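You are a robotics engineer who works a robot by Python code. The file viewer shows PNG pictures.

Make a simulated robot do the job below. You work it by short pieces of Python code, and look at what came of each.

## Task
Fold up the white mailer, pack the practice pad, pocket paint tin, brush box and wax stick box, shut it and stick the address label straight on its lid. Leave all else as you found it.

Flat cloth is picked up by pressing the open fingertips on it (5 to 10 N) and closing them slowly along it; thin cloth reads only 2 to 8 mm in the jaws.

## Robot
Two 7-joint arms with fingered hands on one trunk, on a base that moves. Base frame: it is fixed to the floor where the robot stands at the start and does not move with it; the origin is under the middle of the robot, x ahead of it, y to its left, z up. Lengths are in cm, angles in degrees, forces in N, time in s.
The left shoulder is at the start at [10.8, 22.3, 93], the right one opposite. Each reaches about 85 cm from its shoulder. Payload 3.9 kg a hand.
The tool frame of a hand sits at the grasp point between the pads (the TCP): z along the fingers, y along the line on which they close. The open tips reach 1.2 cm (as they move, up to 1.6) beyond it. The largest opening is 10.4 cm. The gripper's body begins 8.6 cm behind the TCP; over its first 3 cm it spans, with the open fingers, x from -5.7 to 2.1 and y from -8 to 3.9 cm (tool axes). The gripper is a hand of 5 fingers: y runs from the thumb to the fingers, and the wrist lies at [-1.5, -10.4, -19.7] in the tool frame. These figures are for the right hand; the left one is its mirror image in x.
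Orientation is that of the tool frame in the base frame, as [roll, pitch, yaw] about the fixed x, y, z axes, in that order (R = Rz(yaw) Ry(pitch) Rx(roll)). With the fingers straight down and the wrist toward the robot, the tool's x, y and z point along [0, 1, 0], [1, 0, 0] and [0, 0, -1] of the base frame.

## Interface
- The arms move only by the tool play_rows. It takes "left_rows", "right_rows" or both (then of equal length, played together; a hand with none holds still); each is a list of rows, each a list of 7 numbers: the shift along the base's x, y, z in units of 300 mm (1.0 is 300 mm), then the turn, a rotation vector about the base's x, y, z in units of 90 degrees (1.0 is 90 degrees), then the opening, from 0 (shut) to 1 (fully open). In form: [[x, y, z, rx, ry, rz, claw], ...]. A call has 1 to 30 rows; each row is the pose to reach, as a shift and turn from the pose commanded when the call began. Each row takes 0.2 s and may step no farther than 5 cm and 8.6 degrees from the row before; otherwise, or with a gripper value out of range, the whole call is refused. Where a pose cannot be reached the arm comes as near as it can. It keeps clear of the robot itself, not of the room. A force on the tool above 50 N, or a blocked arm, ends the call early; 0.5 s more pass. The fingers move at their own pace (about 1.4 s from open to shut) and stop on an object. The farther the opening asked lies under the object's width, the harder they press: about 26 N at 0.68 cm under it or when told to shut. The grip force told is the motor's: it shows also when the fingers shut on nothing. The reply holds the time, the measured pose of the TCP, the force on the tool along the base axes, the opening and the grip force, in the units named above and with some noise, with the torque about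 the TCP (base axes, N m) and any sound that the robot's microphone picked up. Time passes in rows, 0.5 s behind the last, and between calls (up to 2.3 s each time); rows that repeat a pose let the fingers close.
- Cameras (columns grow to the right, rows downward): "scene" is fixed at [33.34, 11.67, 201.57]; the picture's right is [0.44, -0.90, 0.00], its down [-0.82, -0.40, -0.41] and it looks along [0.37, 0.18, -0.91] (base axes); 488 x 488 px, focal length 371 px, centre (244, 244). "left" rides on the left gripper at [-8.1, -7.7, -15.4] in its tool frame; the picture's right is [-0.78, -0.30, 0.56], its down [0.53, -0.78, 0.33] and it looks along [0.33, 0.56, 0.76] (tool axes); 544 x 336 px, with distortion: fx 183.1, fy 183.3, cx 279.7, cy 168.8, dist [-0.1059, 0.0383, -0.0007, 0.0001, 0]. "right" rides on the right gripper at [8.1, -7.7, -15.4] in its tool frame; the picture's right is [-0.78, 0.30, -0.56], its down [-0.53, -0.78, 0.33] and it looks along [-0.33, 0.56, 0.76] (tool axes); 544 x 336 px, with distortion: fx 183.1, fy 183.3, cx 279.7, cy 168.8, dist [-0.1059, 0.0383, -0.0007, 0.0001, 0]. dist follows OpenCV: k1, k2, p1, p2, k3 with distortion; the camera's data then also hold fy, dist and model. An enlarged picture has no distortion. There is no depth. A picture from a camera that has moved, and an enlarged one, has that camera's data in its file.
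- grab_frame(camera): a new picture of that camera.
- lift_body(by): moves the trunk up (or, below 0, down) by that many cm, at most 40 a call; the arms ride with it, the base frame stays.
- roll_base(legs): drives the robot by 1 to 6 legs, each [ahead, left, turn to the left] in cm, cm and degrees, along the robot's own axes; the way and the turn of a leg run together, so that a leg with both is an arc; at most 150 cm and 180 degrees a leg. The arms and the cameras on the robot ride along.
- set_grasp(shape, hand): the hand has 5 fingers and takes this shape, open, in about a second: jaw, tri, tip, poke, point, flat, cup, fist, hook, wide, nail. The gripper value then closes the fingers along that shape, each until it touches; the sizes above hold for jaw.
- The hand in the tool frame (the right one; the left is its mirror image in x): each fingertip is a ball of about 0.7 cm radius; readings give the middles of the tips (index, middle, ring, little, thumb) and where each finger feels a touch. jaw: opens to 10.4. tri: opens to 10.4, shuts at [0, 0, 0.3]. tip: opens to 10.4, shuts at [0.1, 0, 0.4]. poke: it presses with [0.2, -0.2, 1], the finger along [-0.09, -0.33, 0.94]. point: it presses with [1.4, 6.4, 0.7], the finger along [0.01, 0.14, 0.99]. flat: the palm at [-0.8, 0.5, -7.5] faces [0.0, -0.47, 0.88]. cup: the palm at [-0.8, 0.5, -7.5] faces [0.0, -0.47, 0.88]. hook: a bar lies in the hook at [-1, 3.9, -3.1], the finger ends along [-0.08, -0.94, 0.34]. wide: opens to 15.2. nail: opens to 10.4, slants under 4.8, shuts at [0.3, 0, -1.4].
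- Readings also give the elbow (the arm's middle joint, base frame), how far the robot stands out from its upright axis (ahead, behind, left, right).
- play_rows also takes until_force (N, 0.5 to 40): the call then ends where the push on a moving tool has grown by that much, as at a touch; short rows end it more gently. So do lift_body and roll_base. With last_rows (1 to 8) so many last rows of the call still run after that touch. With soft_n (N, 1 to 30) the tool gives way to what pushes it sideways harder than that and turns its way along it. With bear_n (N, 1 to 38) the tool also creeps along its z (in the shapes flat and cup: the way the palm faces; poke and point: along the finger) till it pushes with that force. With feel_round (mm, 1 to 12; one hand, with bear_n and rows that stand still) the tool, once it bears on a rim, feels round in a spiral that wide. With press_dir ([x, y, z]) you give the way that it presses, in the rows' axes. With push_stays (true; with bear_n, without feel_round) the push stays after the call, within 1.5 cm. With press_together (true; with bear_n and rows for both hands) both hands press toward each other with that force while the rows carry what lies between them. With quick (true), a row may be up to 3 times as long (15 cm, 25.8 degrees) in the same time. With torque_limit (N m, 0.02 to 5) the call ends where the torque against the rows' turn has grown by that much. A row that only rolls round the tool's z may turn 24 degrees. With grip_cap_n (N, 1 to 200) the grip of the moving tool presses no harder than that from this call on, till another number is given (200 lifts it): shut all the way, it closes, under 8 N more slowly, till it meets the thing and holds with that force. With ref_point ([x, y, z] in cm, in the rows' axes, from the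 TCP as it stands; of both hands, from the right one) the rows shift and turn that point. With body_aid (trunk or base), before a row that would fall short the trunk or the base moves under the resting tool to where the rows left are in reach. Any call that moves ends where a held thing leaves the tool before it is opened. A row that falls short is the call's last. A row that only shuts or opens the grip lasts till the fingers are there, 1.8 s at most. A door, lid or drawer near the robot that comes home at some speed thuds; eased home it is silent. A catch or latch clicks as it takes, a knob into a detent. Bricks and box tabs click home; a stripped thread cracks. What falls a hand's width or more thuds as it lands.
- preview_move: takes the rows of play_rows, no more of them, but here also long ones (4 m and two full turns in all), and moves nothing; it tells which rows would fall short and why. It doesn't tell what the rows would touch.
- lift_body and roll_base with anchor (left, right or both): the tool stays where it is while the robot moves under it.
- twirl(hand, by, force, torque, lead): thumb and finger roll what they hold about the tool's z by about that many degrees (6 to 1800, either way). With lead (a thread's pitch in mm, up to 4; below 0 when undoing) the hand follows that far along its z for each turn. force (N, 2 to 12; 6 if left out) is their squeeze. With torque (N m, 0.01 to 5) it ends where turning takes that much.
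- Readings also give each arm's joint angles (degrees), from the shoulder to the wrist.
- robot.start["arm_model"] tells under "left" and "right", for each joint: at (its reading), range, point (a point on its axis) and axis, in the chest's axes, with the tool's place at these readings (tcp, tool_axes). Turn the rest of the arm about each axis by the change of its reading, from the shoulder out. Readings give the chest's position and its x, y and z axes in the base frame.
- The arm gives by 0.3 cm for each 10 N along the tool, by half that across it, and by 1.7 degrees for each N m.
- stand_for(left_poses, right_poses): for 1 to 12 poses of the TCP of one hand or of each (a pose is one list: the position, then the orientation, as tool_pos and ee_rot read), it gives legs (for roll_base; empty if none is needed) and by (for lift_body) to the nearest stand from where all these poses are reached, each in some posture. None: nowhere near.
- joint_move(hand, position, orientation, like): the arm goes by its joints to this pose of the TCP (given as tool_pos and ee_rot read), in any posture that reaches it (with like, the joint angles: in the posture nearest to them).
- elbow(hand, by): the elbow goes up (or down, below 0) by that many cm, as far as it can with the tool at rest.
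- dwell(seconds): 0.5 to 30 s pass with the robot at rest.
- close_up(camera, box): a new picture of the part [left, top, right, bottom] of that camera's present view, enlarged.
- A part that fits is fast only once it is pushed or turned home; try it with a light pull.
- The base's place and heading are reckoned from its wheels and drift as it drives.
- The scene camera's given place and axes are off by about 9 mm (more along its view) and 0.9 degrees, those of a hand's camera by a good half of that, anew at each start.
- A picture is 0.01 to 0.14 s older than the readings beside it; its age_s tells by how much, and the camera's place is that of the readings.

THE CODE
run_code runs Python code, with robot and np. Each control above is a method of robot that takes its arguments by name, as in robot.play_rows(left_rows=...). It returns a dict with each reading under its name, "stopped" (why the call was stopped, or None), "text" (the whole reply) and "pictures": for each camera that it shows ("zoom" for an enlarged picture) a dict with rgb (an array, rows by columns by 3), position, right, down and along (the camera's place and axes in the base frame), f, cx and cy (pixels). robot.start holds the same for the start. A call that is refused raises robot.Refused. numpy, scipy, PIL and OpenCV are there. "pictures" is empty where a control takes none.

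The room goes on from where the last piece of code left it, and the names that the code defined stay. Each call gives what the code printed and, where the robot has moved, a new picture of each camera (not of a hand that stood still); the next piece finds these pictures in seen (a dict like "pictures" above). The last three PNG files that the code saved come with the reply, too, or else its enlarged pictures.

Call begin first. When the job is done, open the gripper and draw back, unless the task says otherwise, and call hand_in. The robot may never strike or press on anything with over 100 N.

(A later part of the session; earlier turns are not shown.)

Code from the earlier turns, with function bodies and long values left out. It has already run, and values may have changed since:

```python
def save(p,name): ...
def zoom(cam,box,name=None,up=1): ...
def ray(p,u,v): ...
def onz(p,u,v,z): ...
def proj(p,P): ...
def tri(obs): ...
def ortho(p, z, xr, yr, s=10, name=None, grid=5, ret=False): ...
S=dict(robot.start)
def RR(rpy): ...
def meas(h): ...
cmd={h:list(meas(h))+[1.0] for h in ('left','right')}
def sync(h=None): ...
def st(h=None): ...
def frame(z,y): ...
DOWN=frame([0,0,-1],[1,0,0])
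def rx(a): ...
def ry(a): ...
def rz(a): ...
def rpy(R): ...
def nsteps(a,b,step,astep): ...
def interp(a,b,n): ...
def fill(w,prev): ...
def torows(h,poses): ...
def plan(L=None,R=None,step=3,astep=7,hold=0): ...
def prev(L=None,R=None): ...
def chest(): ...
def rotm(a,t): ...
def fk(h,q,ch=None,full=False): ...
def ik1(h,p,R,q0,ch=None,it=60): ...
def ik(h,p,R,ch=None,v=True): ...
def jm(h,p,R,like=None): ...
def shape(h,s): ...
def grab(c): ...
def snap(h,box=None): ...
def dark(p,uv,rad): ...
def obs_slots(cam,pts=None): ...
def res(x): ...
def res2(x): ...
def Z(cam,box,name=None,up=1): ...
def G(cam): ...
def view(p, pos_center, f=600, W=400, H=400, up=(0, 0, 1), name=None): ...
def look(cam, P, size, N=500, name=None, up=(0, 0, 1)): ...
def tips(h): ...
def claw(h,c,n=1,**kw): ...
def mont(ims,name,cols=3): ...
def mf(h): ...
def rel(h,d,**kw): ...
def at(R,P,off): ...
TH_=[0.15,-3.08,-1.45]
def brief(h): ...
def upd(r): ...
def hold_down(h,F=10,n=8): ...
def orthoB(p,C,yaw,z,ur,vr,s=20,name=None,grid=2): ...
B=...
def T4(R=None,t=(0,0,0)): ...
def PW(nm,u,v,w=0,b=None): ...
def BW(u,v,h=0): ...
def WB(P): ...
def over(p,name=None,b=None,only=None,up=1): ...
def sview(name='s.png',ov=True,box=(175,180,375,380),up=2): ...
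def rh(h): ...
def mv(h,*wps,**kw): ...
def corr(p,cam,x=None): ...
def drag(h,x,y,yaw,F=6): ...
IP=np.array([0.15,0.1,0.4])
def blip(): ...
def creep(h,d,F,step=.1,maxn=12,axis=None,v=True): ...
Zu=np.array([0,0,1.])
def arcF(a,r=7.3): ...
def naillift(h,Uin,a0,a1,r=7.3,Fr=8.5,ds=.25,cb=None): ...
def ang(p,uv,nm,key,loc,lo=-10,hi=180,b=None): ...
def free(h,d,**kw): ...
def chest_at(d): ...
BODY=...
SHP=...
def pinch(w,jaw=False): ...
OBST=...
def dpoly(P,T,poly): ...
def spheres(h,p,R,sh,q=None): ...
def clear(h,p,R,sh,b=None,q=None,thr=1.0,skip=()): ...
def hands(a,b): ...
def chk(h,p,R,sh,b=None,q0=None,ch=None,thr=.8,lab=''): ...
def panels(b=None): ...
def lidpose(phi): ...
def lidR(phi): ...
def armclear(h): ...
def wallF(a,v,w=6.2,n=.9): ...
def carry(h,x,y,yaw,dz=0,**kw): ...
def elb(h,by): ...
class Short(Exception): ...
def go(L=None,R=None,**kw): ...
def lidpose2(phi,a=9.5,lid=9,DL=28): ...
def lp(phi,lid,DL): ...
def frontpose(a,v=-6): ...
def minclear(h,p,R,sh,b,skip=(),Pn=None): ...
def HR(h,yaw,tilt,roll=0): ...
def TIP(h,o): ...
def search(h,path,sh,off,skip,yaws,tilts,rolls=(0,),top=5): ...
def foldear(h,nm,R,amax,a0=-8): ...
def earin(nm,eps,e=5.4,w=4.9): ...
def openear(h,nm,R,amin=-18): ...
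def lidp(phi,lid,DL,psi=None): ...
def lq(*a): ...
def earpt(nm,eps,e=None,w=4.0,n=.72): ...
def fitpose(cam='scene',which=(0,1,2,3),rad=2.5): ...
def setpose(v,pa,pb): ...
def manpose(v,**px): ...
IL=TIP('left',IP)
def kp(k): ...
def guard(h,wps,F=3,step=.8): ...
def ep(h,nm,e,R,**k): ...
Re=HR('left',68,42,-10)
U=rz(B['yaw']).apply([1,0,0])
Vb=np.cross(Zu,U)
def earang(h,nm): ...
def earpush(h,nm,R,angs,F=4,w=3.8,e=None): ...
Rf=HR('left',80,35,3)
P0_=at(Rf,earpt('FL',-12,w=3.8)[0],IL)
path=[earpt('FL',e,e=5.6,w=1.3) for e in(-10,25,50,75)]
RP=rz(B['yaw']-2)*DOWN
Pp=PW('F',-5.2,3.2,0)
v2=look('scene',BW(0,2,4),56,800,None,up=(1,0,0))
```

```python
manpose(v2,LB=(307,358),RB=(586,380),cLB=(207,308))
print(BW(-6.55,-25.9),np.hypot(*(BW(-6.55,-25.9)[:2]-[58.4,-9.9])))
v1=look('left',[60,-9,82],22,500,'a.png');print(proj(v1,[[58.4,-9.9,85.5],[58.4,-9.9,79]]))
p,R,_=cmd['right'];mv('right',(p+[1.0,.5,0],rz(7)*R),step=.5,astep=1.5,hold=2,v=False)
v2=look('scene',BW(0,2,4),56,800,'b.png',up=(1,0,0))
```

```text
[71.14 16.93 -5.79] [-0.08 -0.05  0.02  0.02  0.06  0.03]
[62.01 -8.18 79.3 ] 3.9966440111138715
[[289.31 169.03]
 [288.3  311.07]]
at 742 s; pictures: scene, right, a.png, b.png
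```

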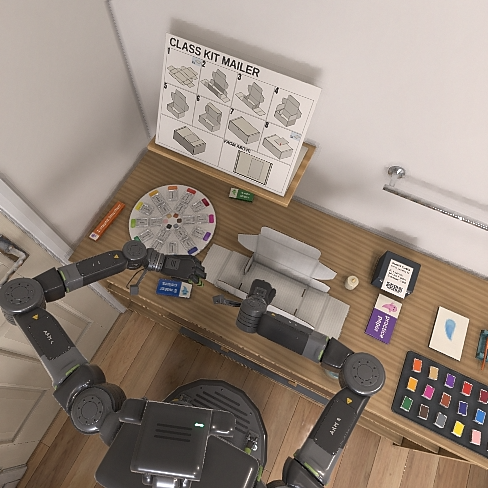

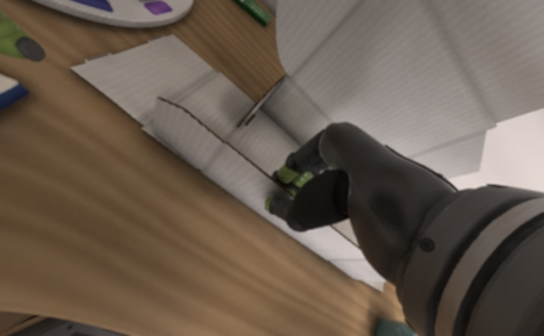

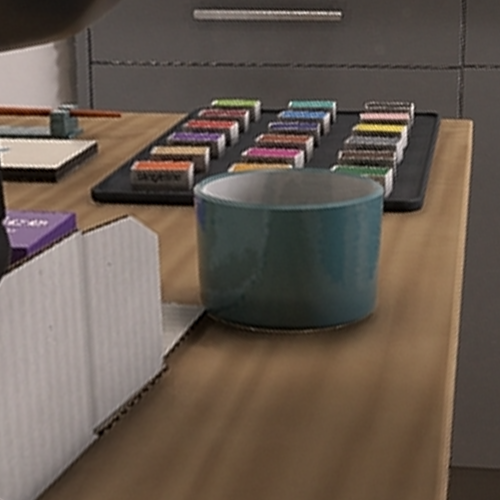

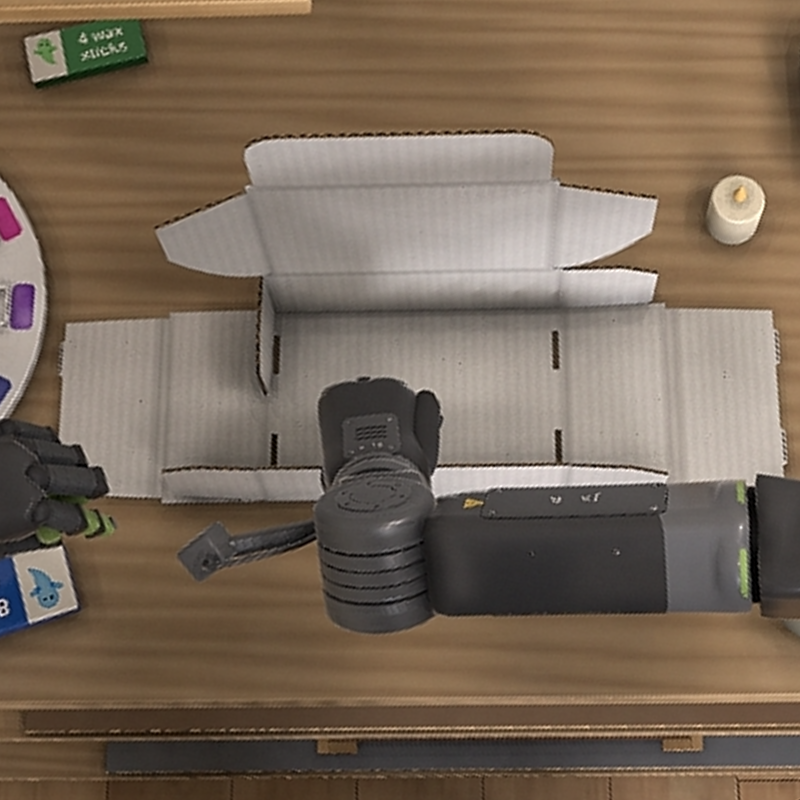

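```python
OBST['cup']=('cyl',58.4,-9.9,4.3,84.8)
manpose(v2,LB=(276,354),RB=(555,349),cLB=(170,312),cRB=(665,304))
U=rz(B['yaw']).apply([1,0,0]);Vb=np.cross(Zu,U)
t=WB(tips('right'));print(t[[0,1,4]]);wall=(t[0]*.56+t[4]*.44);print(np.degrees(np.arctan2(wall[2]+.13,-(wall[0]+7.2))))
hold_down('right',9,8)
t=WB(tips('right'));wall=(t[0]*.56+t[4]*.44);du=(-7.2-.35)-wall[0];print(du)
mv('right',(cmd['right'][0]+U*du,),step=.2,hold=3,bear_n=9,press_dir=[0,0,-1],push_stays=True,v=False);brief('right');t=WB(tips('right'));print(t[[0,1,4]])
fitpose('scene',(0,2),rad=1.5)
v2=look('scene',BW(0,6,4),32,700,None,up=(1,0,0));over(v2,'a.png',b=dict(B,F=86));
```

```text
[72.48 18.09 -0.3 ] [-0.01 -0.06 -0.06  0.03  0.02 -0.07  0.05  0.1 ]
[[-6.7   4.06  4.98]
 [-6.64  2.18  5.11]
 [-7.91  3.09  5.25]]
89.66512653924529
None
right tcp [65.55 21.5  84.32] idx [65.87 21.91 83.99] thb [64.65 21.43 84.07] F [-0.03 -0.07  7.56] touch [[0.37, -0.02, 0.34], [-0.93, -0.27, 0.32], [-2.7, -0.33, -0.01], None, [0.04, -0.42, 0.18]]
-0.387932472107841
right tcp [65.13 21.43 84.38] idx [65.53 21.63 84.02] thb [64.19 21.2  84.22] F [1.15 3.77 8.52] touch [[0.21, -0.07, 0.25], [-1.19, -0.16, 0.16], [-2.71, -0.36, -0.02], None, [-0.13, -0.37, 0.18]]
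[[-6.96  3.51  4.72]
 [-6.93  2.18  4.88]
 [-8.31  3.07  4.92]]
pose [72.19 17.91  1.31] n 2 res [ 0.   -0.08 -0.    0.08]
at 746 s; pictures: scene, right, a.png
```

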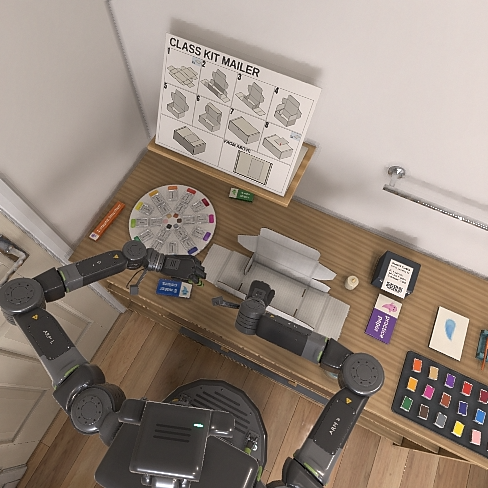

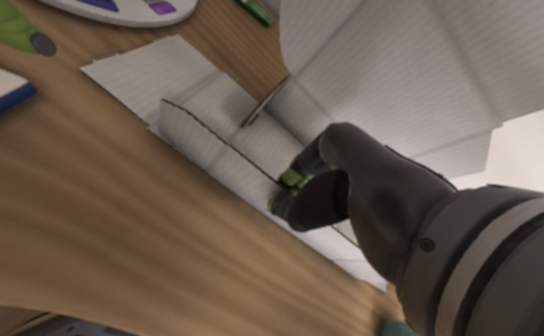

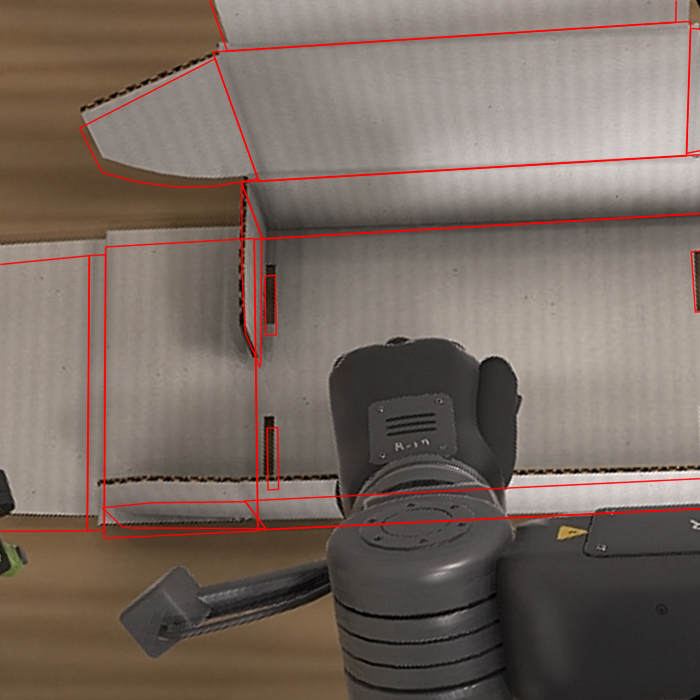

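```python
manpose(v2,LF=(269,446),cLB=(107,231),RB=(696,280));B.update(x=72.48,y=18.09,yaw=-.3)
mv('right',(cmd['right'][0]-U*.35,),step=.2,hold=3,bear_n=9,press_dir=[0,0,-1],push_stays=True,v=False);print(WB(tips('right'))[[0,1,4]])
B['F']=85
Rf=HR('left',72,38,-5)
for e in(0,60,126):
    P,b=earpt('FL',e,e=5.1,w=3.0);p=at(Rf,P,IL);chk('left',p,Rf,'poke',b,thr=1.2);print(hands((p,Rf,'poke'),(*meas('right'),pinch(0,True))))
blip()
```

```text
[72.51 18.04 -0.14] [-0.02  0.06 -0.    0.02  0.02 -0.08]
[[-7.25  3.54  4.52]
 [-7.25  2.23  4.82]
 [-8.4   3.13  4.76]]
 left [64.4 34.1 82.4] [ 75  65 -96  99  -4  30  66] err 0.0 m 45 [(-0.0, 'I', 'FL'), (0.2, 'id', 'FL'), (0.9, 'd2', 'FL')]
(10.6, 'k1', 'cam')
 left [69.1 32.1 82.8] [ 79  57 -97  90  -4  32  69] err 0.0 m 50 [(-0.0, 'I', 'FL'), (0.5, 'id', 'FL')]
(9.1, 'p2', 'ip')
 left [69.6 26.5 82.8] [ 80  50 -99  92  -1  24  68] err 0.0 m 48 [(-0.0, 'I', 'FL'), (0.1, 'id', 'FL'), (0.6, 'ip', 'FL'), (0.9, 'T', 'FL')]
(3.8, 'ip', 'ip')
at 747 s; pictures: scene, right
```

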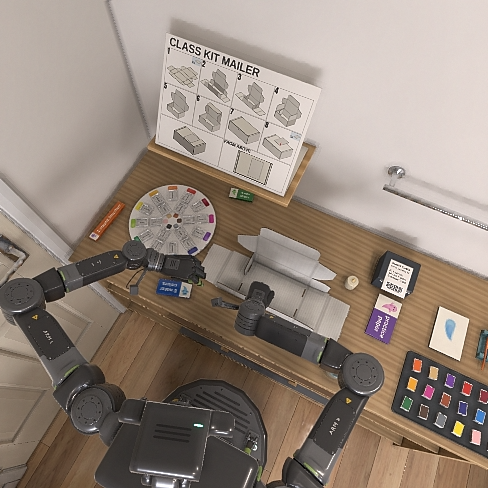

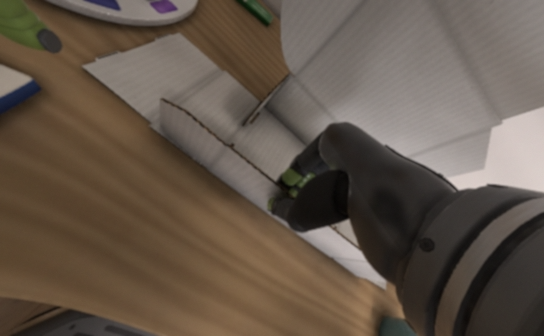

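```python
B['F']=84
P0_=at(Rf,earpt('FL',-14,e=5.2,w=3.2)[0],IL)
mv('left',(P0_+Vb*5+Zu*3,Rf),(P0_+Vb*3.5,Rf),v=False,hold=1);sync('left')
guard('left',[(P0_,Rf)])
ok=earpush('left','FL',Rf,(0,12,24,36,48,60,72),w=3.2,e=5.2)
if ok:
    Rf2=HR('left',88,40,0)
    ok=earpush('left','FL',Rf2,(84,96,108,118,127),w=3.6,e=5.0)
    pr=G('right')
    mv('left',*[(at(Rf2,earpt('FL',e,w=3.6,e=5)[0],IL),Rf2) for e in(115,100,85,70)],step=1,v=False)
    rel('left',Vb*5+Zu*4,v=False)
v2=look('scene',BW(0,6,4),32,700,None,up=(1,0,0));over(v2,'a.png',b=dict(B,FL=88));
```

```text
left tcp [63.04 33.96 82.19] idx [62.84 33.67 81.9 ] thb [61.32 36.24 85.24] F [-0.2 -0.2  0.1] touch None
left tcp [69.63 31.43 83.03] idx [69.59 31.04 82.95] thb [67.91 33.7  86.08] F [-0.9  1.6 -0.3] touch [[-0.61, 0.46, 1.15], None, None, None, None]
  ear (70.2, 5.2)
left tcp [69.5  26.59 83.63] idx [69.29 26.35 83.4 ] thb [68.84 29.42 86.63] F [ 1.3 -0.2  0.1] touch [[-0.5, 0.42, 1.16], None, None, None, None]
  ear (125.7, 4.9)
at 761 s; pictures: scene, left, a.png
```

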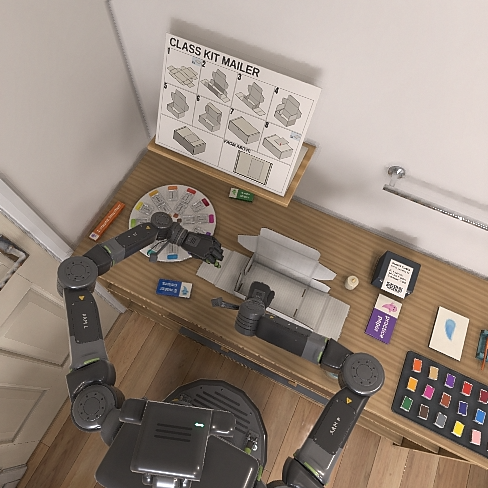

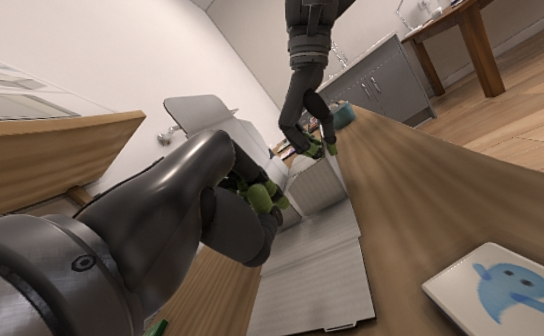

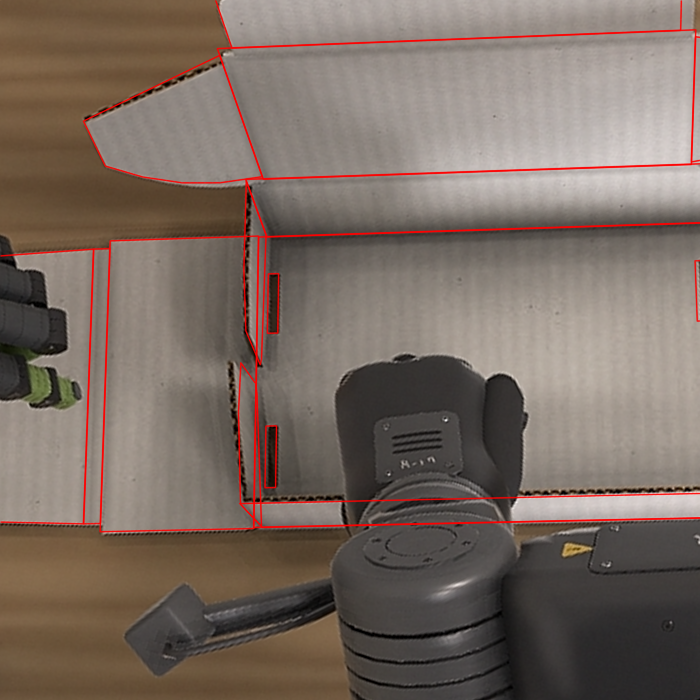

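```python
mv('left',(at(Rf2,earpt('FL',72,w=3.6,e=5)[0],IL),Rf2),step=1.5,v=False)
earpush('left','FL',Rf2,(90,105,118,126,131),w=3.6,e=5.0)
mv('left',*[(at(Rf2,earpt('FL',e,w=3.6,e=5)[0],IL),Rf2) for e in(115,100,85,70)],step=1,v=False)
rel('left',Vb*5+Zu*8,v=False)
claw('right',.3,2);free('right',[0,0,6]);mv('right',([64,-4,98],HR('right',40,20)),v=False);shape('right','poke')
B.update(F=88,FL=88,KL=89,K=89)
b=dict(B,FR=88,KR=88,SR=90,TR=90,IR=0)
for u,v in((0,1.5),(1,1.5),(0,3),(1.5,3),(-1,3)):
    print(u,v);search('left',[(BW(u,v,.58),b)],'poke',IP,{('I','base'),('I','table'),('id','base'),('id','table')},(30,45,60,75),(14,20),(0,),top=2)
v2=look('scene',BW(0,2,4),44,800,None,up=(1,0,0));over(v2,'a.png');
```

```text
left tcp [69.14 26.42 83.37] idx [68.93 26.18 83.14] thb [68.48 29.25 86.38] F [0.  1.5 0.2] touch [[-0.56, 0.38, 1.16], None, None, None, None]
  ear (130.1, 4.7)
right poke [[0.17, 0.34, 0.33], [-0.95, -0.34, -4.21], [-2.5, -0.7, -5.03], [-3.83, -0.74, -5.54], [1.11, -0.03, -3.72]] 0.0 None
0 1.5
(1.68, 'tb', 'FL') yaw 60 tilt 14 roll 0 ik [(np.float64(0.0), 14), (np.float64(0.0), 14)]
(1.32, 'tb', 'FL') yaw 75 tilt 14 roll 0 ik [(np.float64(0.0), 29), (np.float64(0.0), 29)]
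1 1.5
(1.52, 'p4', 'lid') yaw 45 tilt 14 roll 0 ik [(np.float64(0.0), 16), (np.float64(0.0), 16)]
(0.89, 'p4', 'K') yaw 60 tilt 14 roll 0 ik [(np.float64(0.0), 15), (np.float64(0.0), 15)]
0 3
(0.9, 'tb', 'F') yaw 45 tilt 14 roll 0 ik [(np.float64(0.0), 17), (np.float64(0.0), 17)]
(0.52, 'tb', 'FL') yaw 60 tilt 14 roll 0 ik [(np.float64(0.0), 14), (np.float64(0.0), 14)]
1.5 3
(1.23, 'tb', 'F') yaw 30 tilt 14 roll 0 ik [(np.float64(0.0), 33), (np.float64(0.0), 33)]
(1.02, 'p4', 'lid') yaw 45 tilt 14 roll 0 ik [(np.float64(0.0), 14), (np.float64(0.0), 14)]
-1 3
(0.47, 'tb', 'FL') yaw 60 tilt 14 roll 0 ik [(np.float64(0.0), 13), (np.float64(0.0), 13)]
(0.17, 'tb', 'FL') yaw 75 tilt 14 roll 0 ik [(np.float64(0.0), 28), (np.float64(0.0), 28)]
at 777 s; pictures: scene, right, left, a.png
```

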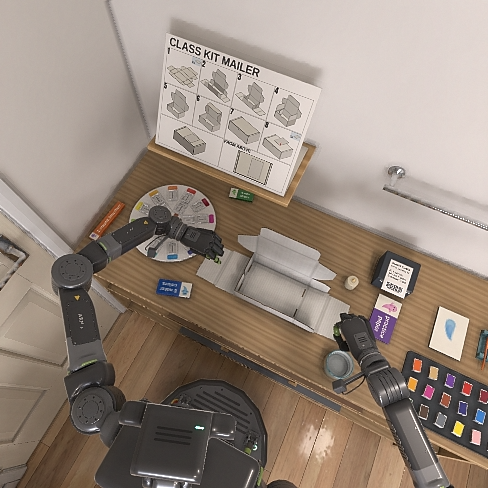

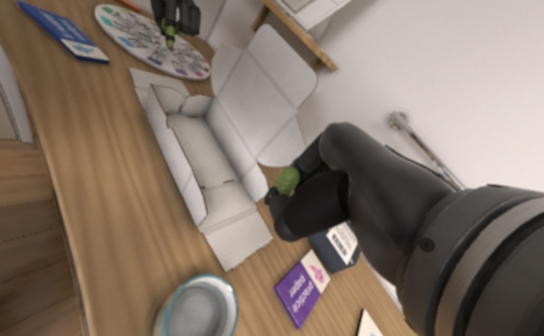

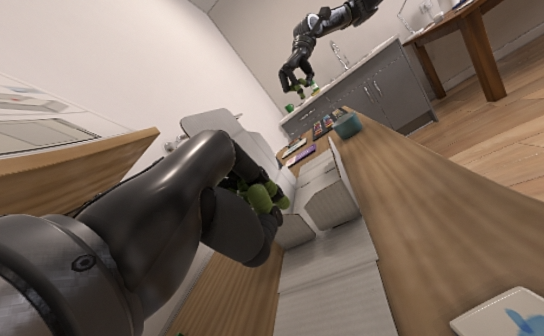

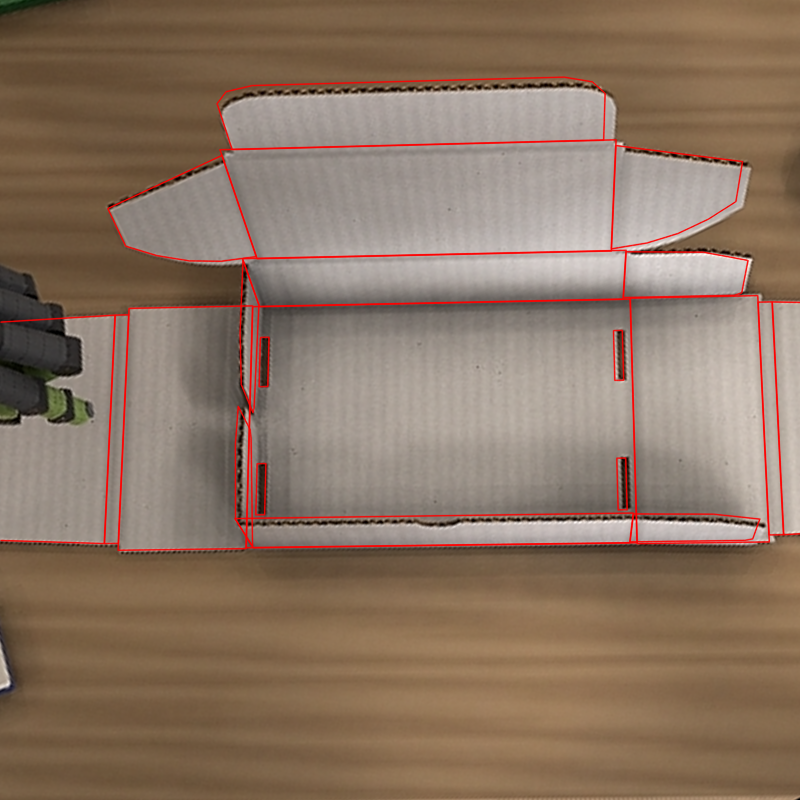

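```python
B.update(y=18.0,F=86,K=90,FR=-3,KR=0)
st('left');print(S['left_elbow'])
Rh=HR('left',62,17);Ph=at(Rh,BW(0,1.2,.58),IL)
mv('left',([66,40,98],HR('left',30,20)),v=False);st('left')
mv('left',(Ph+[-1,3,13],Rh),v=False,hold=1);st('left');print(S['left_elbow']);sync('left')
guard('left',[(Ph+[0,0,7],Rh),(Ph+[0,0,.7],Rh)],4,1.2);hold_down('left',16,10)
path=[earpt('KR',e,e=5.2,w=3.8) for e in(-8,25,50,75)]
search('right',path,'poke',IP,{('I','KR')},(50,65,80,95),(30,38,45),(-15,0,15),top=4)
path=[earpt('KR',e,e=5.0,w=3.8) for e in(75,100,128)]
search('right',path,'poke',IP,{('I','KR')},(50,65,80),(30,38,45),(-15,0,15),top=4);blip()
```

```text
left p [69.63, 36.47, 91.36] r [139.9, 0.2, 1.4] F [-0.6, 0.1, -0.3] w 0.0 g 0.1 j [99, 50, -115, 69, 4, 68, 73]
[42.49, 63.75, 110.22]
left p [65.64, 40.04, 98.01] r [160.1, -0.1, 59.5] F [0.0, 0.7, 0.3] w 0.0 g 0.0 j [42, 19, 9, 124, -133, 104, 172]
left p [71.28, 22.62, 93.19] r [163.2, -0.2, 27.8] F [0.8, -1.0, 0.5] w 0.0 g 0.0 j [52, 10, -15, 97, -123, 90, 155]
[44.58, 45.66, 88.27]
left tcp [72.55 19.57 80.95] idx [72.35 19.43 80.72] thb [71.38 20.56 84.84] F [ 0.5  0.4 -0.2] touch None
None
left tcp [72.62 19.45 80.25] idx [72.55 19.3  79.82] thb [71.4  20.5  84.11] F [-0.94  1.15 12.76] touch [[-0.53, 0.45, 1.12], None, None, None, None]
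(-0.01, 'id', 'KR') yaw 65 tilt 30 roll 15 ik [(np.float64(0.0), 22), (np.float64(0.0), 41)]
(-0.15, 'id', 'KR') yaw 50 tilt 30 roll 15 ik [(np.float64(0.0), 44), (np.float64(0.0), 45)]
(-0.17, 'id', 'KR') yaw 65 tilt 38 roll 15 ik [(np.float64(0.0), 15), (np.float64(0.0), 40)]
(-0.23, 'tm', 'tea') yaw 80 tilt 38 roll 15 ik [(np.float64(5.6), 23), (np.float64(0.0), 27)]
(0.25, 'p4', 'DR') yaw 65 tilt 45 roll 0 ik [(np.float64(0.0), 43), (np.float64(0.0), 46)]
(0.16, 'id', 'KR') yaw 80 tilt 38 roll -15 ik [(np.float64(0.0), 43), (np.float64(0.0), 46)]
(0.15, 'id', 'KR') yaw 50 tilt 38 roll 0 ik [(np.float64(0.0), 39), (np.float64(0.0), 52)]
(-0.02, 'id', 'KR') yaw 50 tilt 30 roll 0 ik [(np.float64(0.0), 25), (np.float64(0.0), 42)]
at 793 s; pictures: scene, left
```

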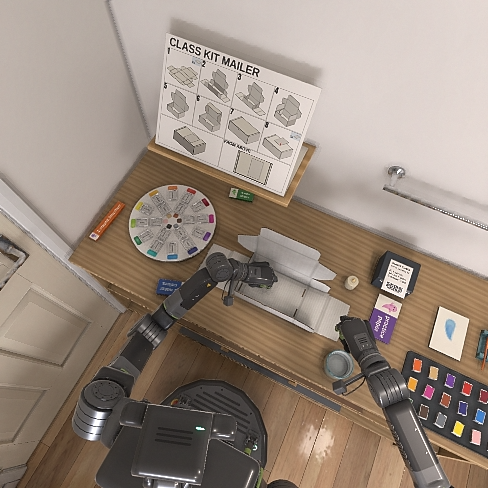

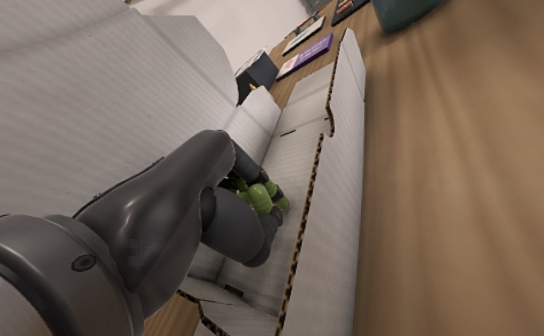

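```python
print(armclear('left'))
U=rz(B['yaw']).apply([1,0,0]);Vb=np.cross(Zu,U)
Re=HR('right',52,36,3)
P0_=at(Re,earpt('KR',-10,e=5.3,w=4.0)[0],IP)
mv('right',(P0_-Vb*4+Zu*8-U*2,Re),(P0_-Vb*3.5+Zu*1,Re),v=False,hold=1);sync('right')
ok=guard('right',[(P0_,Re)])
ok=ok and earpush('right','KR',Re,(0,12,24,36,48,60,72),w=4.0,e=5.3)
if ok:
    Re=HR('right',62,42,-3)
    ok=earpush('right','KR',Re,(84,96,108,118,124),w=3.8,e=5.0)
    mv('right',*[(at(Re,earpt('KR',e,w=3.8,e=5)[0],IP),Re) for e in(115,100,85,70)],step=1,v=False)
    rel('right',-Vb*5+Zu*4-U,v=False)
v2=look('scene',BW(0,-7,4),30,700,None,up=(1,0,0));over(v2,'a.png',b=dict(B,KR=88));
```

```text
((3.5, 'table'), array([41., 46., 85.]))
right tcp [81.39  1.92 83.08] idx [81.46  2.22 82.97] thb [79.43  0.08 86.29] F [-0.4  0.4  0.4] touch None
right tcp [74.95  4.79 83.2 ] idx [75.05  5.19 83.16] thb [72.99  2.95 86.41] F [ 0.8 -1.1  0.9] touch [[0.63, 0.52, 0.9], None, None, None, None]
  ear (71.3, 5.1)
ARM NEAR right ((1.8, 'cup'), array([ 40., -26.,  94.]))
right tcp [75.23  9.38 83.14] idx [75.21  9.73 82.97] thb [73.11  7.2  86.01] F [-0.1  0.   0.9] touch [[0.09, 0.58, 0.65], None, None, None, None]
  ear (125.3, 5.0)
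ARM NEAR right ((2.3, 'cup'), array([ 39., -27.,  94.]))
at 808 s; pictures: scene, right, a.png
```

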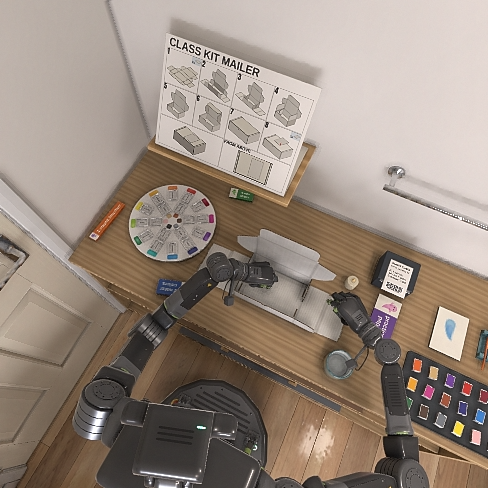

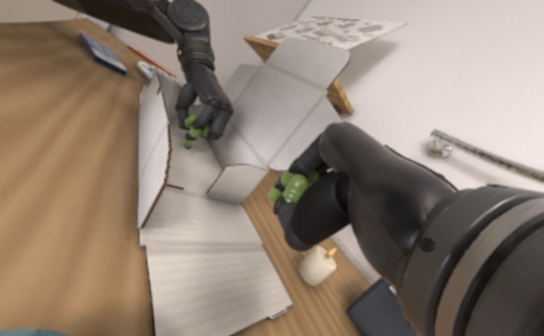

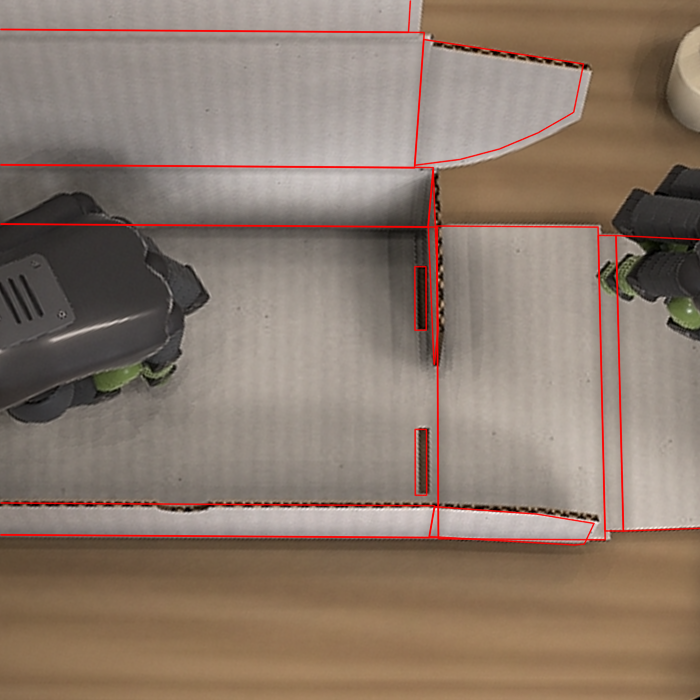

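```python
B['KR']=87
Rf=HR('right',85,24,0)
for e in(-12,60,124):
    P,b=earpt('FR',e,e=5.2,w=4.1);chk('right',at(Rf,P,IP),Rf,'poke',b,thr=1.3)
P0_=at(Rf,earpt('FR',-14,e=5.3,w=4.1)[0],IP)
mv('right',(P0_-Vb*3+Zu*9+U*3,Rf),(P0_-Vb*1+Zu*5,Rf),v=False,hold=1);sync('right')
ok=guard('right',[(P0_,Rf)])
ok=ok and earpush('right','FR',Rf,(0,12,24,36,48,60,72,84,96,108,118,124),w=4.1,e=5.1)
if ok:
    mv('right',*[(at(Rf,earpt('FR',e,w=4.1,e=5)[0],IP),Rf) for e in(115,100,85,70)],step=1,v=False)
    rel('right',-Vb*5+Zu*4,v=False);rel('right',-Vb*6+Zu*2,v=False)
v2=look('scene',BW(0,-7,4),30,700,None,up=(1,0,0));over(v2,'a.png',b=dict(B,FR=88));
```

```text
right [63.3  2.3 83.5] [ 53  52 -50  94 118 -61 -66] err 0.0 m 46 [(-0.1, 'id', 'FR'), (-0.0, 'I', 'FR'), (2.6, 'tk', 'cup')]
 right [69.2  4.  83.9] [ 59  42 -51  79 116 -66 -68] err 0.0 m 48 [(-0.0, 'I', 'FR'), (0.0, 'id', 'FR')]
 right [69.8  9.6 83.9] [ 63  37 -56  80 113 -61 -63] err 0.0 m 51 [(-0.0, 'I', 'FR'), (0.0, 'id', 'FR')]
right tcp [63.06  2.19 83.71] idx [62.88  2.44 83.46] thb [62.24  0.34 87.37] F [ 0.4 -0.3 -0.1] touch None
right tcp [69.89  9.49 84.18] idx [69.7   9.57 83.88] thb [69.07  7.64 87.84] F [ 0.6 -1.1 -0.1] touch [[0.81, 1.26, -1.4], None, None, None, None]
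  ear (121.3, 5.2)
at 823 s; pictures: scene, right, a.png
```

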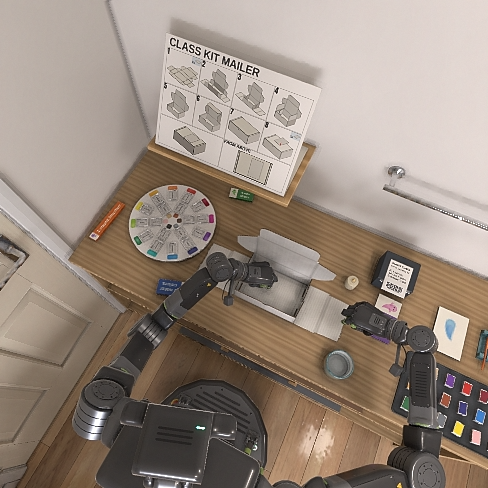

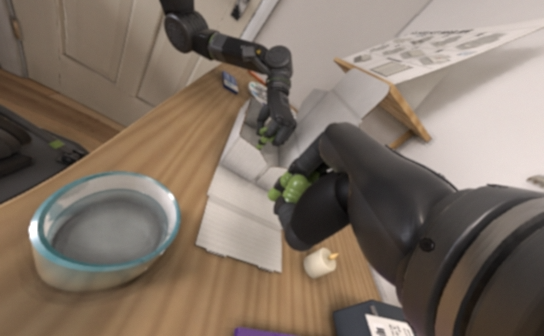

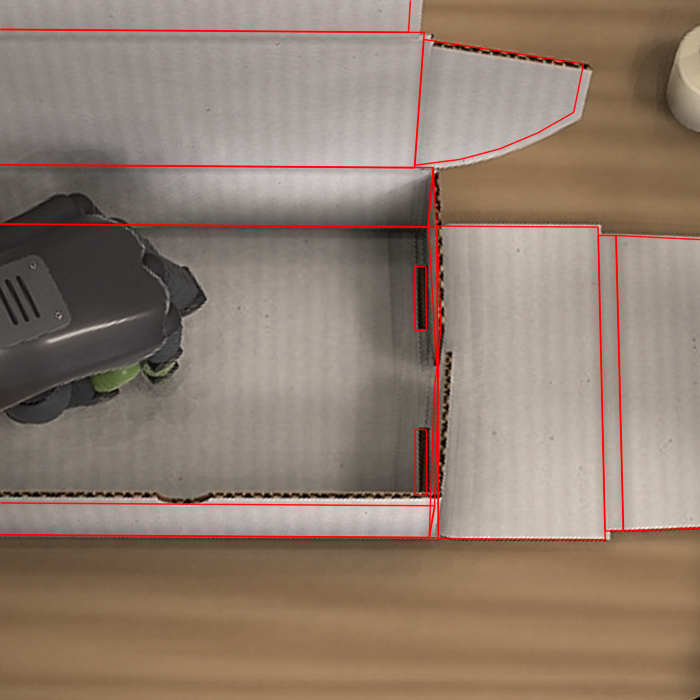

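```python
B.update(F=89,FR=85)
mv('right',(at(Rf,earpt('FR',70,w=4.1,e=5)[0],IP)+Zu*4,Rf),(at(Rf,earpt('FR',70,w=4.1,e=5)[0],IP),Rf),step=2,v=False)
earpush('right','FR',Rf,(90,105,118,124,128),w=4.1,e=5.0)
mv('right',*[(at(Rf,earpt('FR',e,w=4.1,e=5)[0],IP),Rf) for e in(115,100,85,70)],step=1,v=False)
rel('right',-Vb*5+Zu*4,v=False);rel('right',-Vb*6+Zu*2,v=False);B['FR']=88
fitpose('right',(2,3),rad=1)
shape('right','nail');claw('right',.45,2)
Rn=HR('right',98,3.5)
P=BW(-.3,-27.1,0);chk('right',at(Rn,P+[0,0,.6],TH_),Rn,'nail',thr=2.5)
mv('right',(at(Rn,P+[0,0,5],TH_),Rn),(at(Rn,P+[0,0,1.1],TH_),Rn),hold=2,v=False);sync('right');mv('right',(at(Rn,P+[0,0,.8],TH_),Rn),hold=1,v=False)
creep('right',[0,0,-1],.8,.08);print(WB(tips('right')[4]));brief('left')
look('right',BW(0,-24,.5),12,500,'a.png');
```

```text
right tcp [69.64  9.63 83.99] idx [69.51  9.77 83.72] thb [68.82  7.78 87.65] F [ 0.8 -0.9  0. ] touch [[0.73, 1.13, -1.34], None, None, None, None]
  ear (125.8, 4.9)
pose: too few slots
right nail [[-0.03, 5.47, 0.45], [-0.81, -0.38, -4.7], [-2.51, -0.67, -5.49], [-3.73, -0.74, -6.11], [-0.02, -5.6, 0.37]] 9.55 None
 right [71.8 -5.9 78.6] [ 73  38 -67  57 110 -83 -86] err 0.0 m 32 [(0.1, 'T', 'table'), (0.2, 'I', 'IR'), (0.5, 'I', 'table'), (0.5, 'T', 'IR'), (0.9, 'ti', 'table'), (1.4, 'I', 'TR'), (1.4, 'id', 'IR')]
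right tcp [71.78 -5.99 78.5 ] idx [71.28 -3.17 80.13] thb [72.19 -9.18 79.85] F [0.17 0.42 1.26] touch [None, None, None, None, [-0.3, -2.61, -0.55]]
[ -0.15 -27.18   0.55]
left tcp [72.53 19.4  80.32] idx [71.83 19.81 80.11] thb [71.33 20.44 84.19] F [-1.22 -1.73 15.87] touch [[-0.61, -0.51, 0.81], None, None, None, None]
at 842 s; pictures: scene, right, a.png
```

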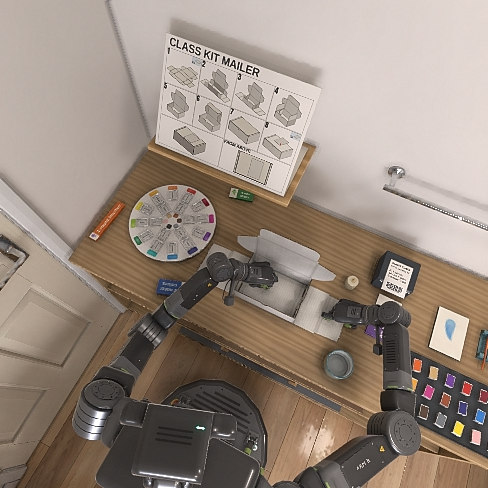

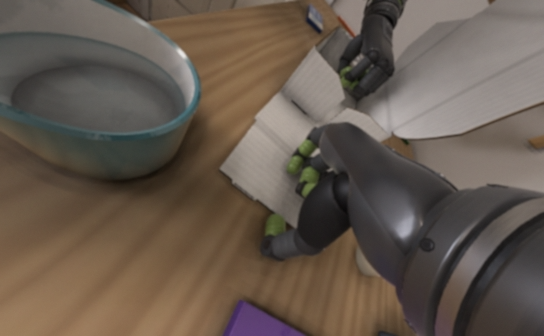

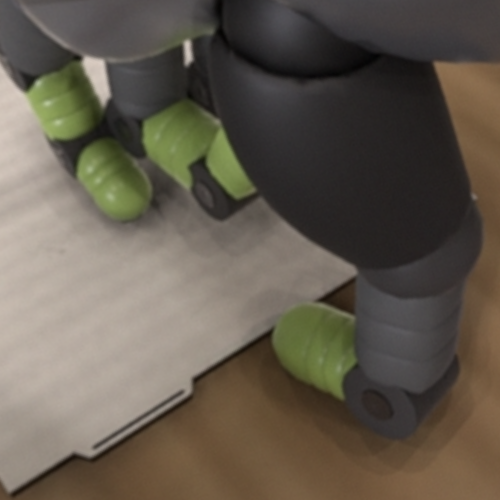

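```python
hold_down('left',20,8)
pth=cmd['right'][0]+cmd['right'][1].apply(TH_);Rn=HR('right',98,1.8)
mv('right',(at(Rn,pth,TH_),Rn),hold=2,v=False);brief('right')
rel('right',Vb*.4,step=.2,v=False)
creep('right',Vb,5.5,.12,8);print(WB(tips('right')[[0,4]]))
for i in range(4):
    f=mf('right')
    if f[2]<2.2 and abs(f@U)<.8 and -f@Vb>5: break
    d=Zu*np.clip((f[2]-1)*.04,-.04,.1)+U*np.clip((f@U)*.04,-.1,.1)+Vb*np.clip((6.5+f@Vb)*.03,-.1,.12)
    rel('right',d,hold=2,v=False);brief('right')
look('right',BW(0,-22,.5),14,500,'a.png');
```

```text
None
left tcp [72.56 19.27 80.16] idx [71.92 19.69 80.  ] thb [71.35 20.32 84.02] F [-0.51 -1.74 19.31] touch [[-0.64, -0.56, 0.78], None, None, None, None]
right tcp [71.63 -5.99 78.5 ] idx [71.15 -3.01 79.93] thb [71.99 -9.1  79.69] F [0.2  0.37 2.3 ] touch [[0.49, 2.68, -0.72], None, None, None, None]
right tcp [71.64 -5.39 78.53] idx [71.14 -2.49 80.06] thb [71.91 -8.52 79.85] F [-1.52 -6.33  2.95] touch [[0.36, 2.62, -0.59], None, None, None, [-0.21, -2.66, -0.66]]
[[ -1.24 -20.49   0.76]
 [ -0.43 -26.52   0.55]]
right tcp [71.62 -5.41 78.55] idx [71.12 -2.51 80.08] thb [71.89 -8.54 79.87] F [-0.22 -6.7   2.64] touch [[0.42, 2.74, -0.55], None, None, None, [-0.21, -2.62, -0.63]]
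right tcp [71.71 -5.56 78.53] idx [71.19 -2.61 79.98] thb [71.98 -8.69 79.85] F [-0.04 -7.37  2.23] touch [[0.39, 2.74, -0.57], None, None, None, [-0.31, -2.6, -0.57]]
right tcp [71.59 -5.57 78.7 ] idx [71.16 -2.64 80.11] thb [72.   -8.78 80.11] F [ 0.15 -6.56  0.4 ] touch [[0.47, 2.71, -0.58], None, None, None, [-0.28, -2.68, -0.69]]
at 853 s; pictures: scene, right, a.png
```

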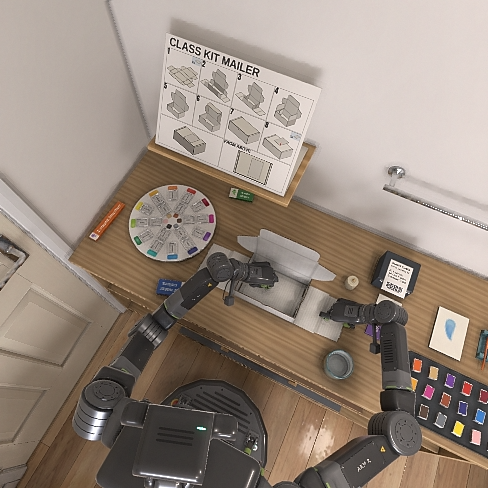

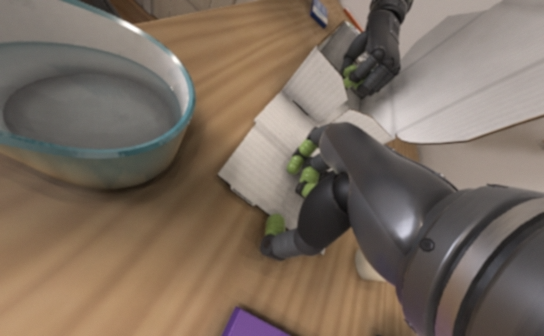

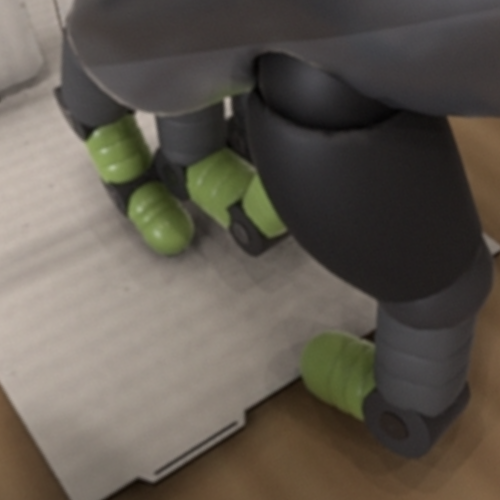

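```python
from PIL import Image
for c in ['scene','left','right']:
    p=G(c)
    im=Image.fromarray(p['rgb']); im=im.resize((im.width*2,im.height*2),Image.LANCZOS); im.save(f'v_{c}.png')
```

```text
at 853 s; pictures: v_scene.png, v_left.png, v_right.png
```

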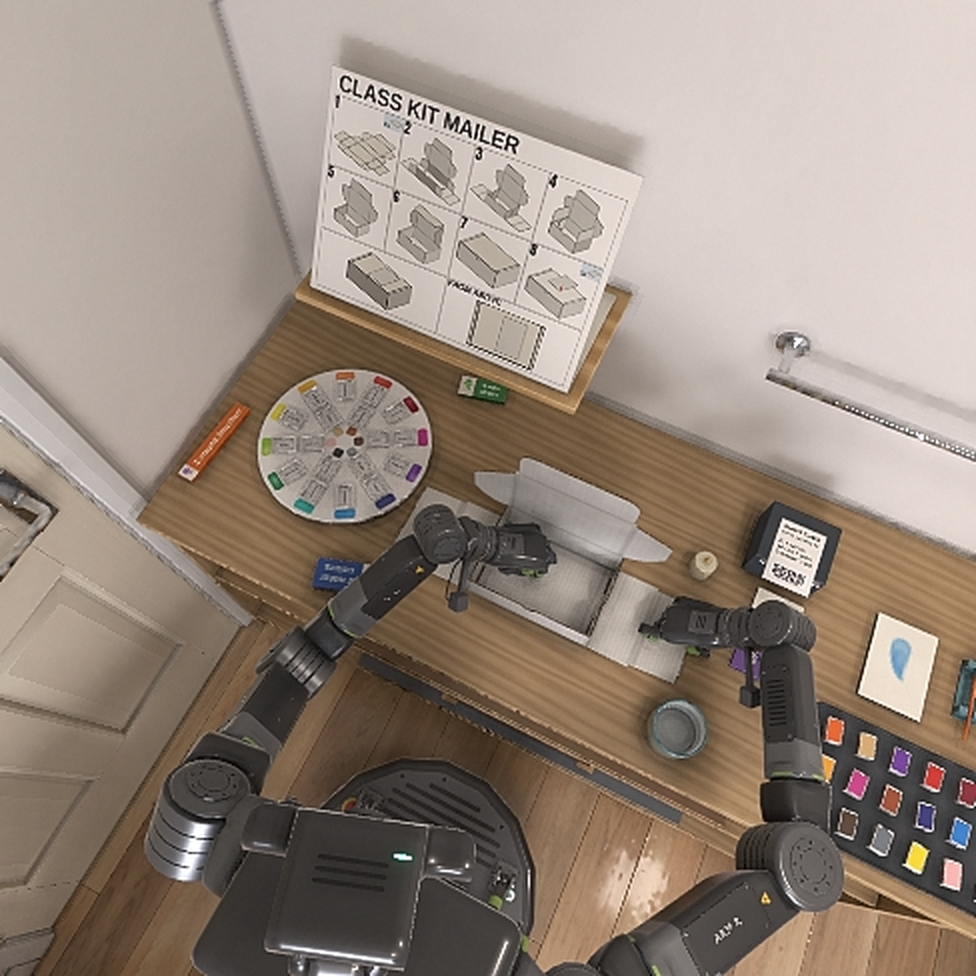

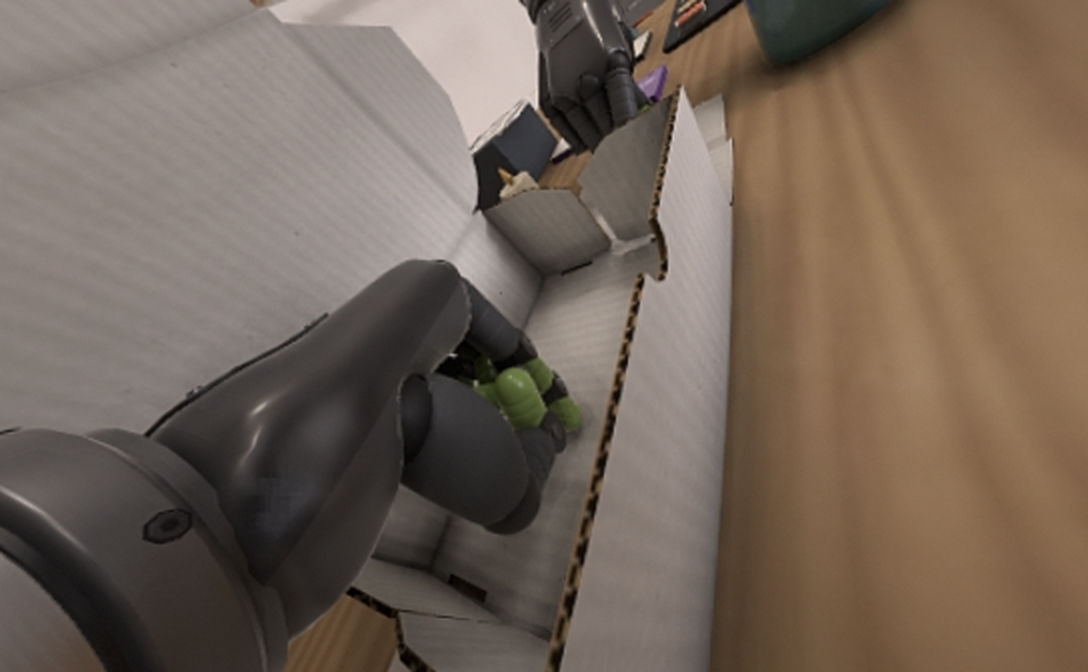

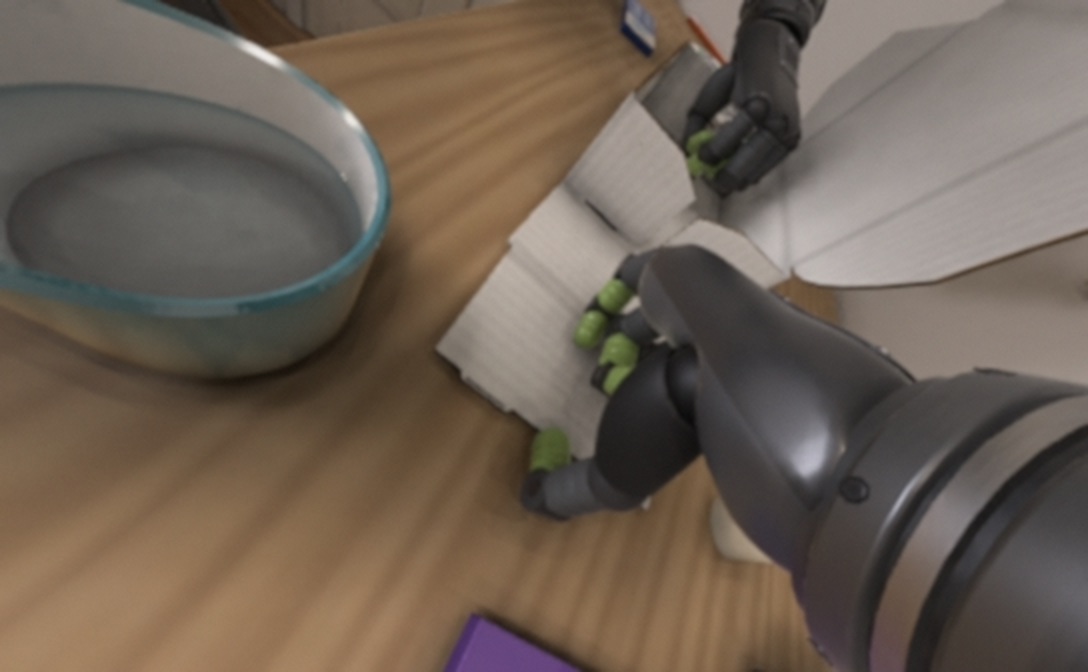

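```python
print(BODY); print({k:v for k,v in SHP.items()})
brief('right'); print(WB(tips('right')[4]),WB(tips('right')[0]))
```

```text
[((-1.5, -10.4, -19.7), 5.2, 'wrist'), ((-1.5, -7, -15.2), 4, 'flange'), ((-1.7, -3.5, -11.5), 3.6, 'palm'), ((0.7, 1, -9.3), 1.5, 'k1'), ((-1.5, 1.2, -9.3), 1.5, 'k2'), ((-3.9, 0.7, -9.5), 1.5, 'k4'), ((0.3, -5, -9), 1.6, 'tb'), ((8.4, -8.2, -16), 2.6, 'cam'), ((4.5, -7.5, -15.5), 1.2, 'mast')]
{'nail': [((-1, 3, -4.8), 1, 'p2'), ((-2.8, 2.8, -5.2), 1, 'p3'), ((-4.5, 2.2, -5.8), 1, 'p4'), ((-0.9, -0.4, -4.7), 0.65, 't2'), ((-1, 0.9, -4), 0.7, 'd2'), ((-2.5, -0.7, -5.5), 0.65, 't3'), ((-3.6, -0.8, -6.2), 0.6, 't4'), ((0.2, -4.8, -6), 1.1, 'tm'), ((0.15, -5, -2.4), 0.8, 'ti'), ((0.15, -3.08, -1.45), 0.8, 'T'), ((0.2, 5, -4.9), 0.9, 'ip'), ((0.15, 4.6, -2.5), 0.7, 'id'), ((0.13, 3.07, -1.38), 0.72, 'I')], 'poke': [((-1, 3, -4.8), 1, 'p2'), ((-2.8, 2.8, -5.2), 1, 'p3'), ((-4.5, 2.2, -5.8), 1, 'p4'), ((-0.9, -0.4, -4.7), 0.65, 't2'), ((-1, 0.9, -4), 0.7, 'd2'), ((-2.5, -0.7, -5.5), 0.65, 't3'), ((-3.6, -0.8, -6.2), 0.6, 't4'), ((0.2, -4.4, -7), 1.1, 'tm'), ((0.2, -4.4, -4.7), 0.9, 'tk'), ((0.4, -2, -3.3), 0.8, 'ti'), ((0.8, -0.2, -4), 0.75, 'T'), ((0.4, 1.7, -4.2), 0.9, 'ip'), ((0.3, 0.8, -1.6), 0.7, 'id'), ((0.15, 0.1, 0.4), 0.6, 'I')]}
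right tcp [71.59 -5.57 78.7 ] idx [71.16 -2.64 80.11] thb [72.   -8.78 80.11] F [ 0.15 -6.56  0.4 ] touch [[0.47, 2.71, -0.58], None, None, None, [-0.28, -2.68, -0.69]]
[ -0.34 -26.78   0.81] [ -1.21 -20.64   0.81]
at 853 s; pictures: none, as the robot has not moved
```

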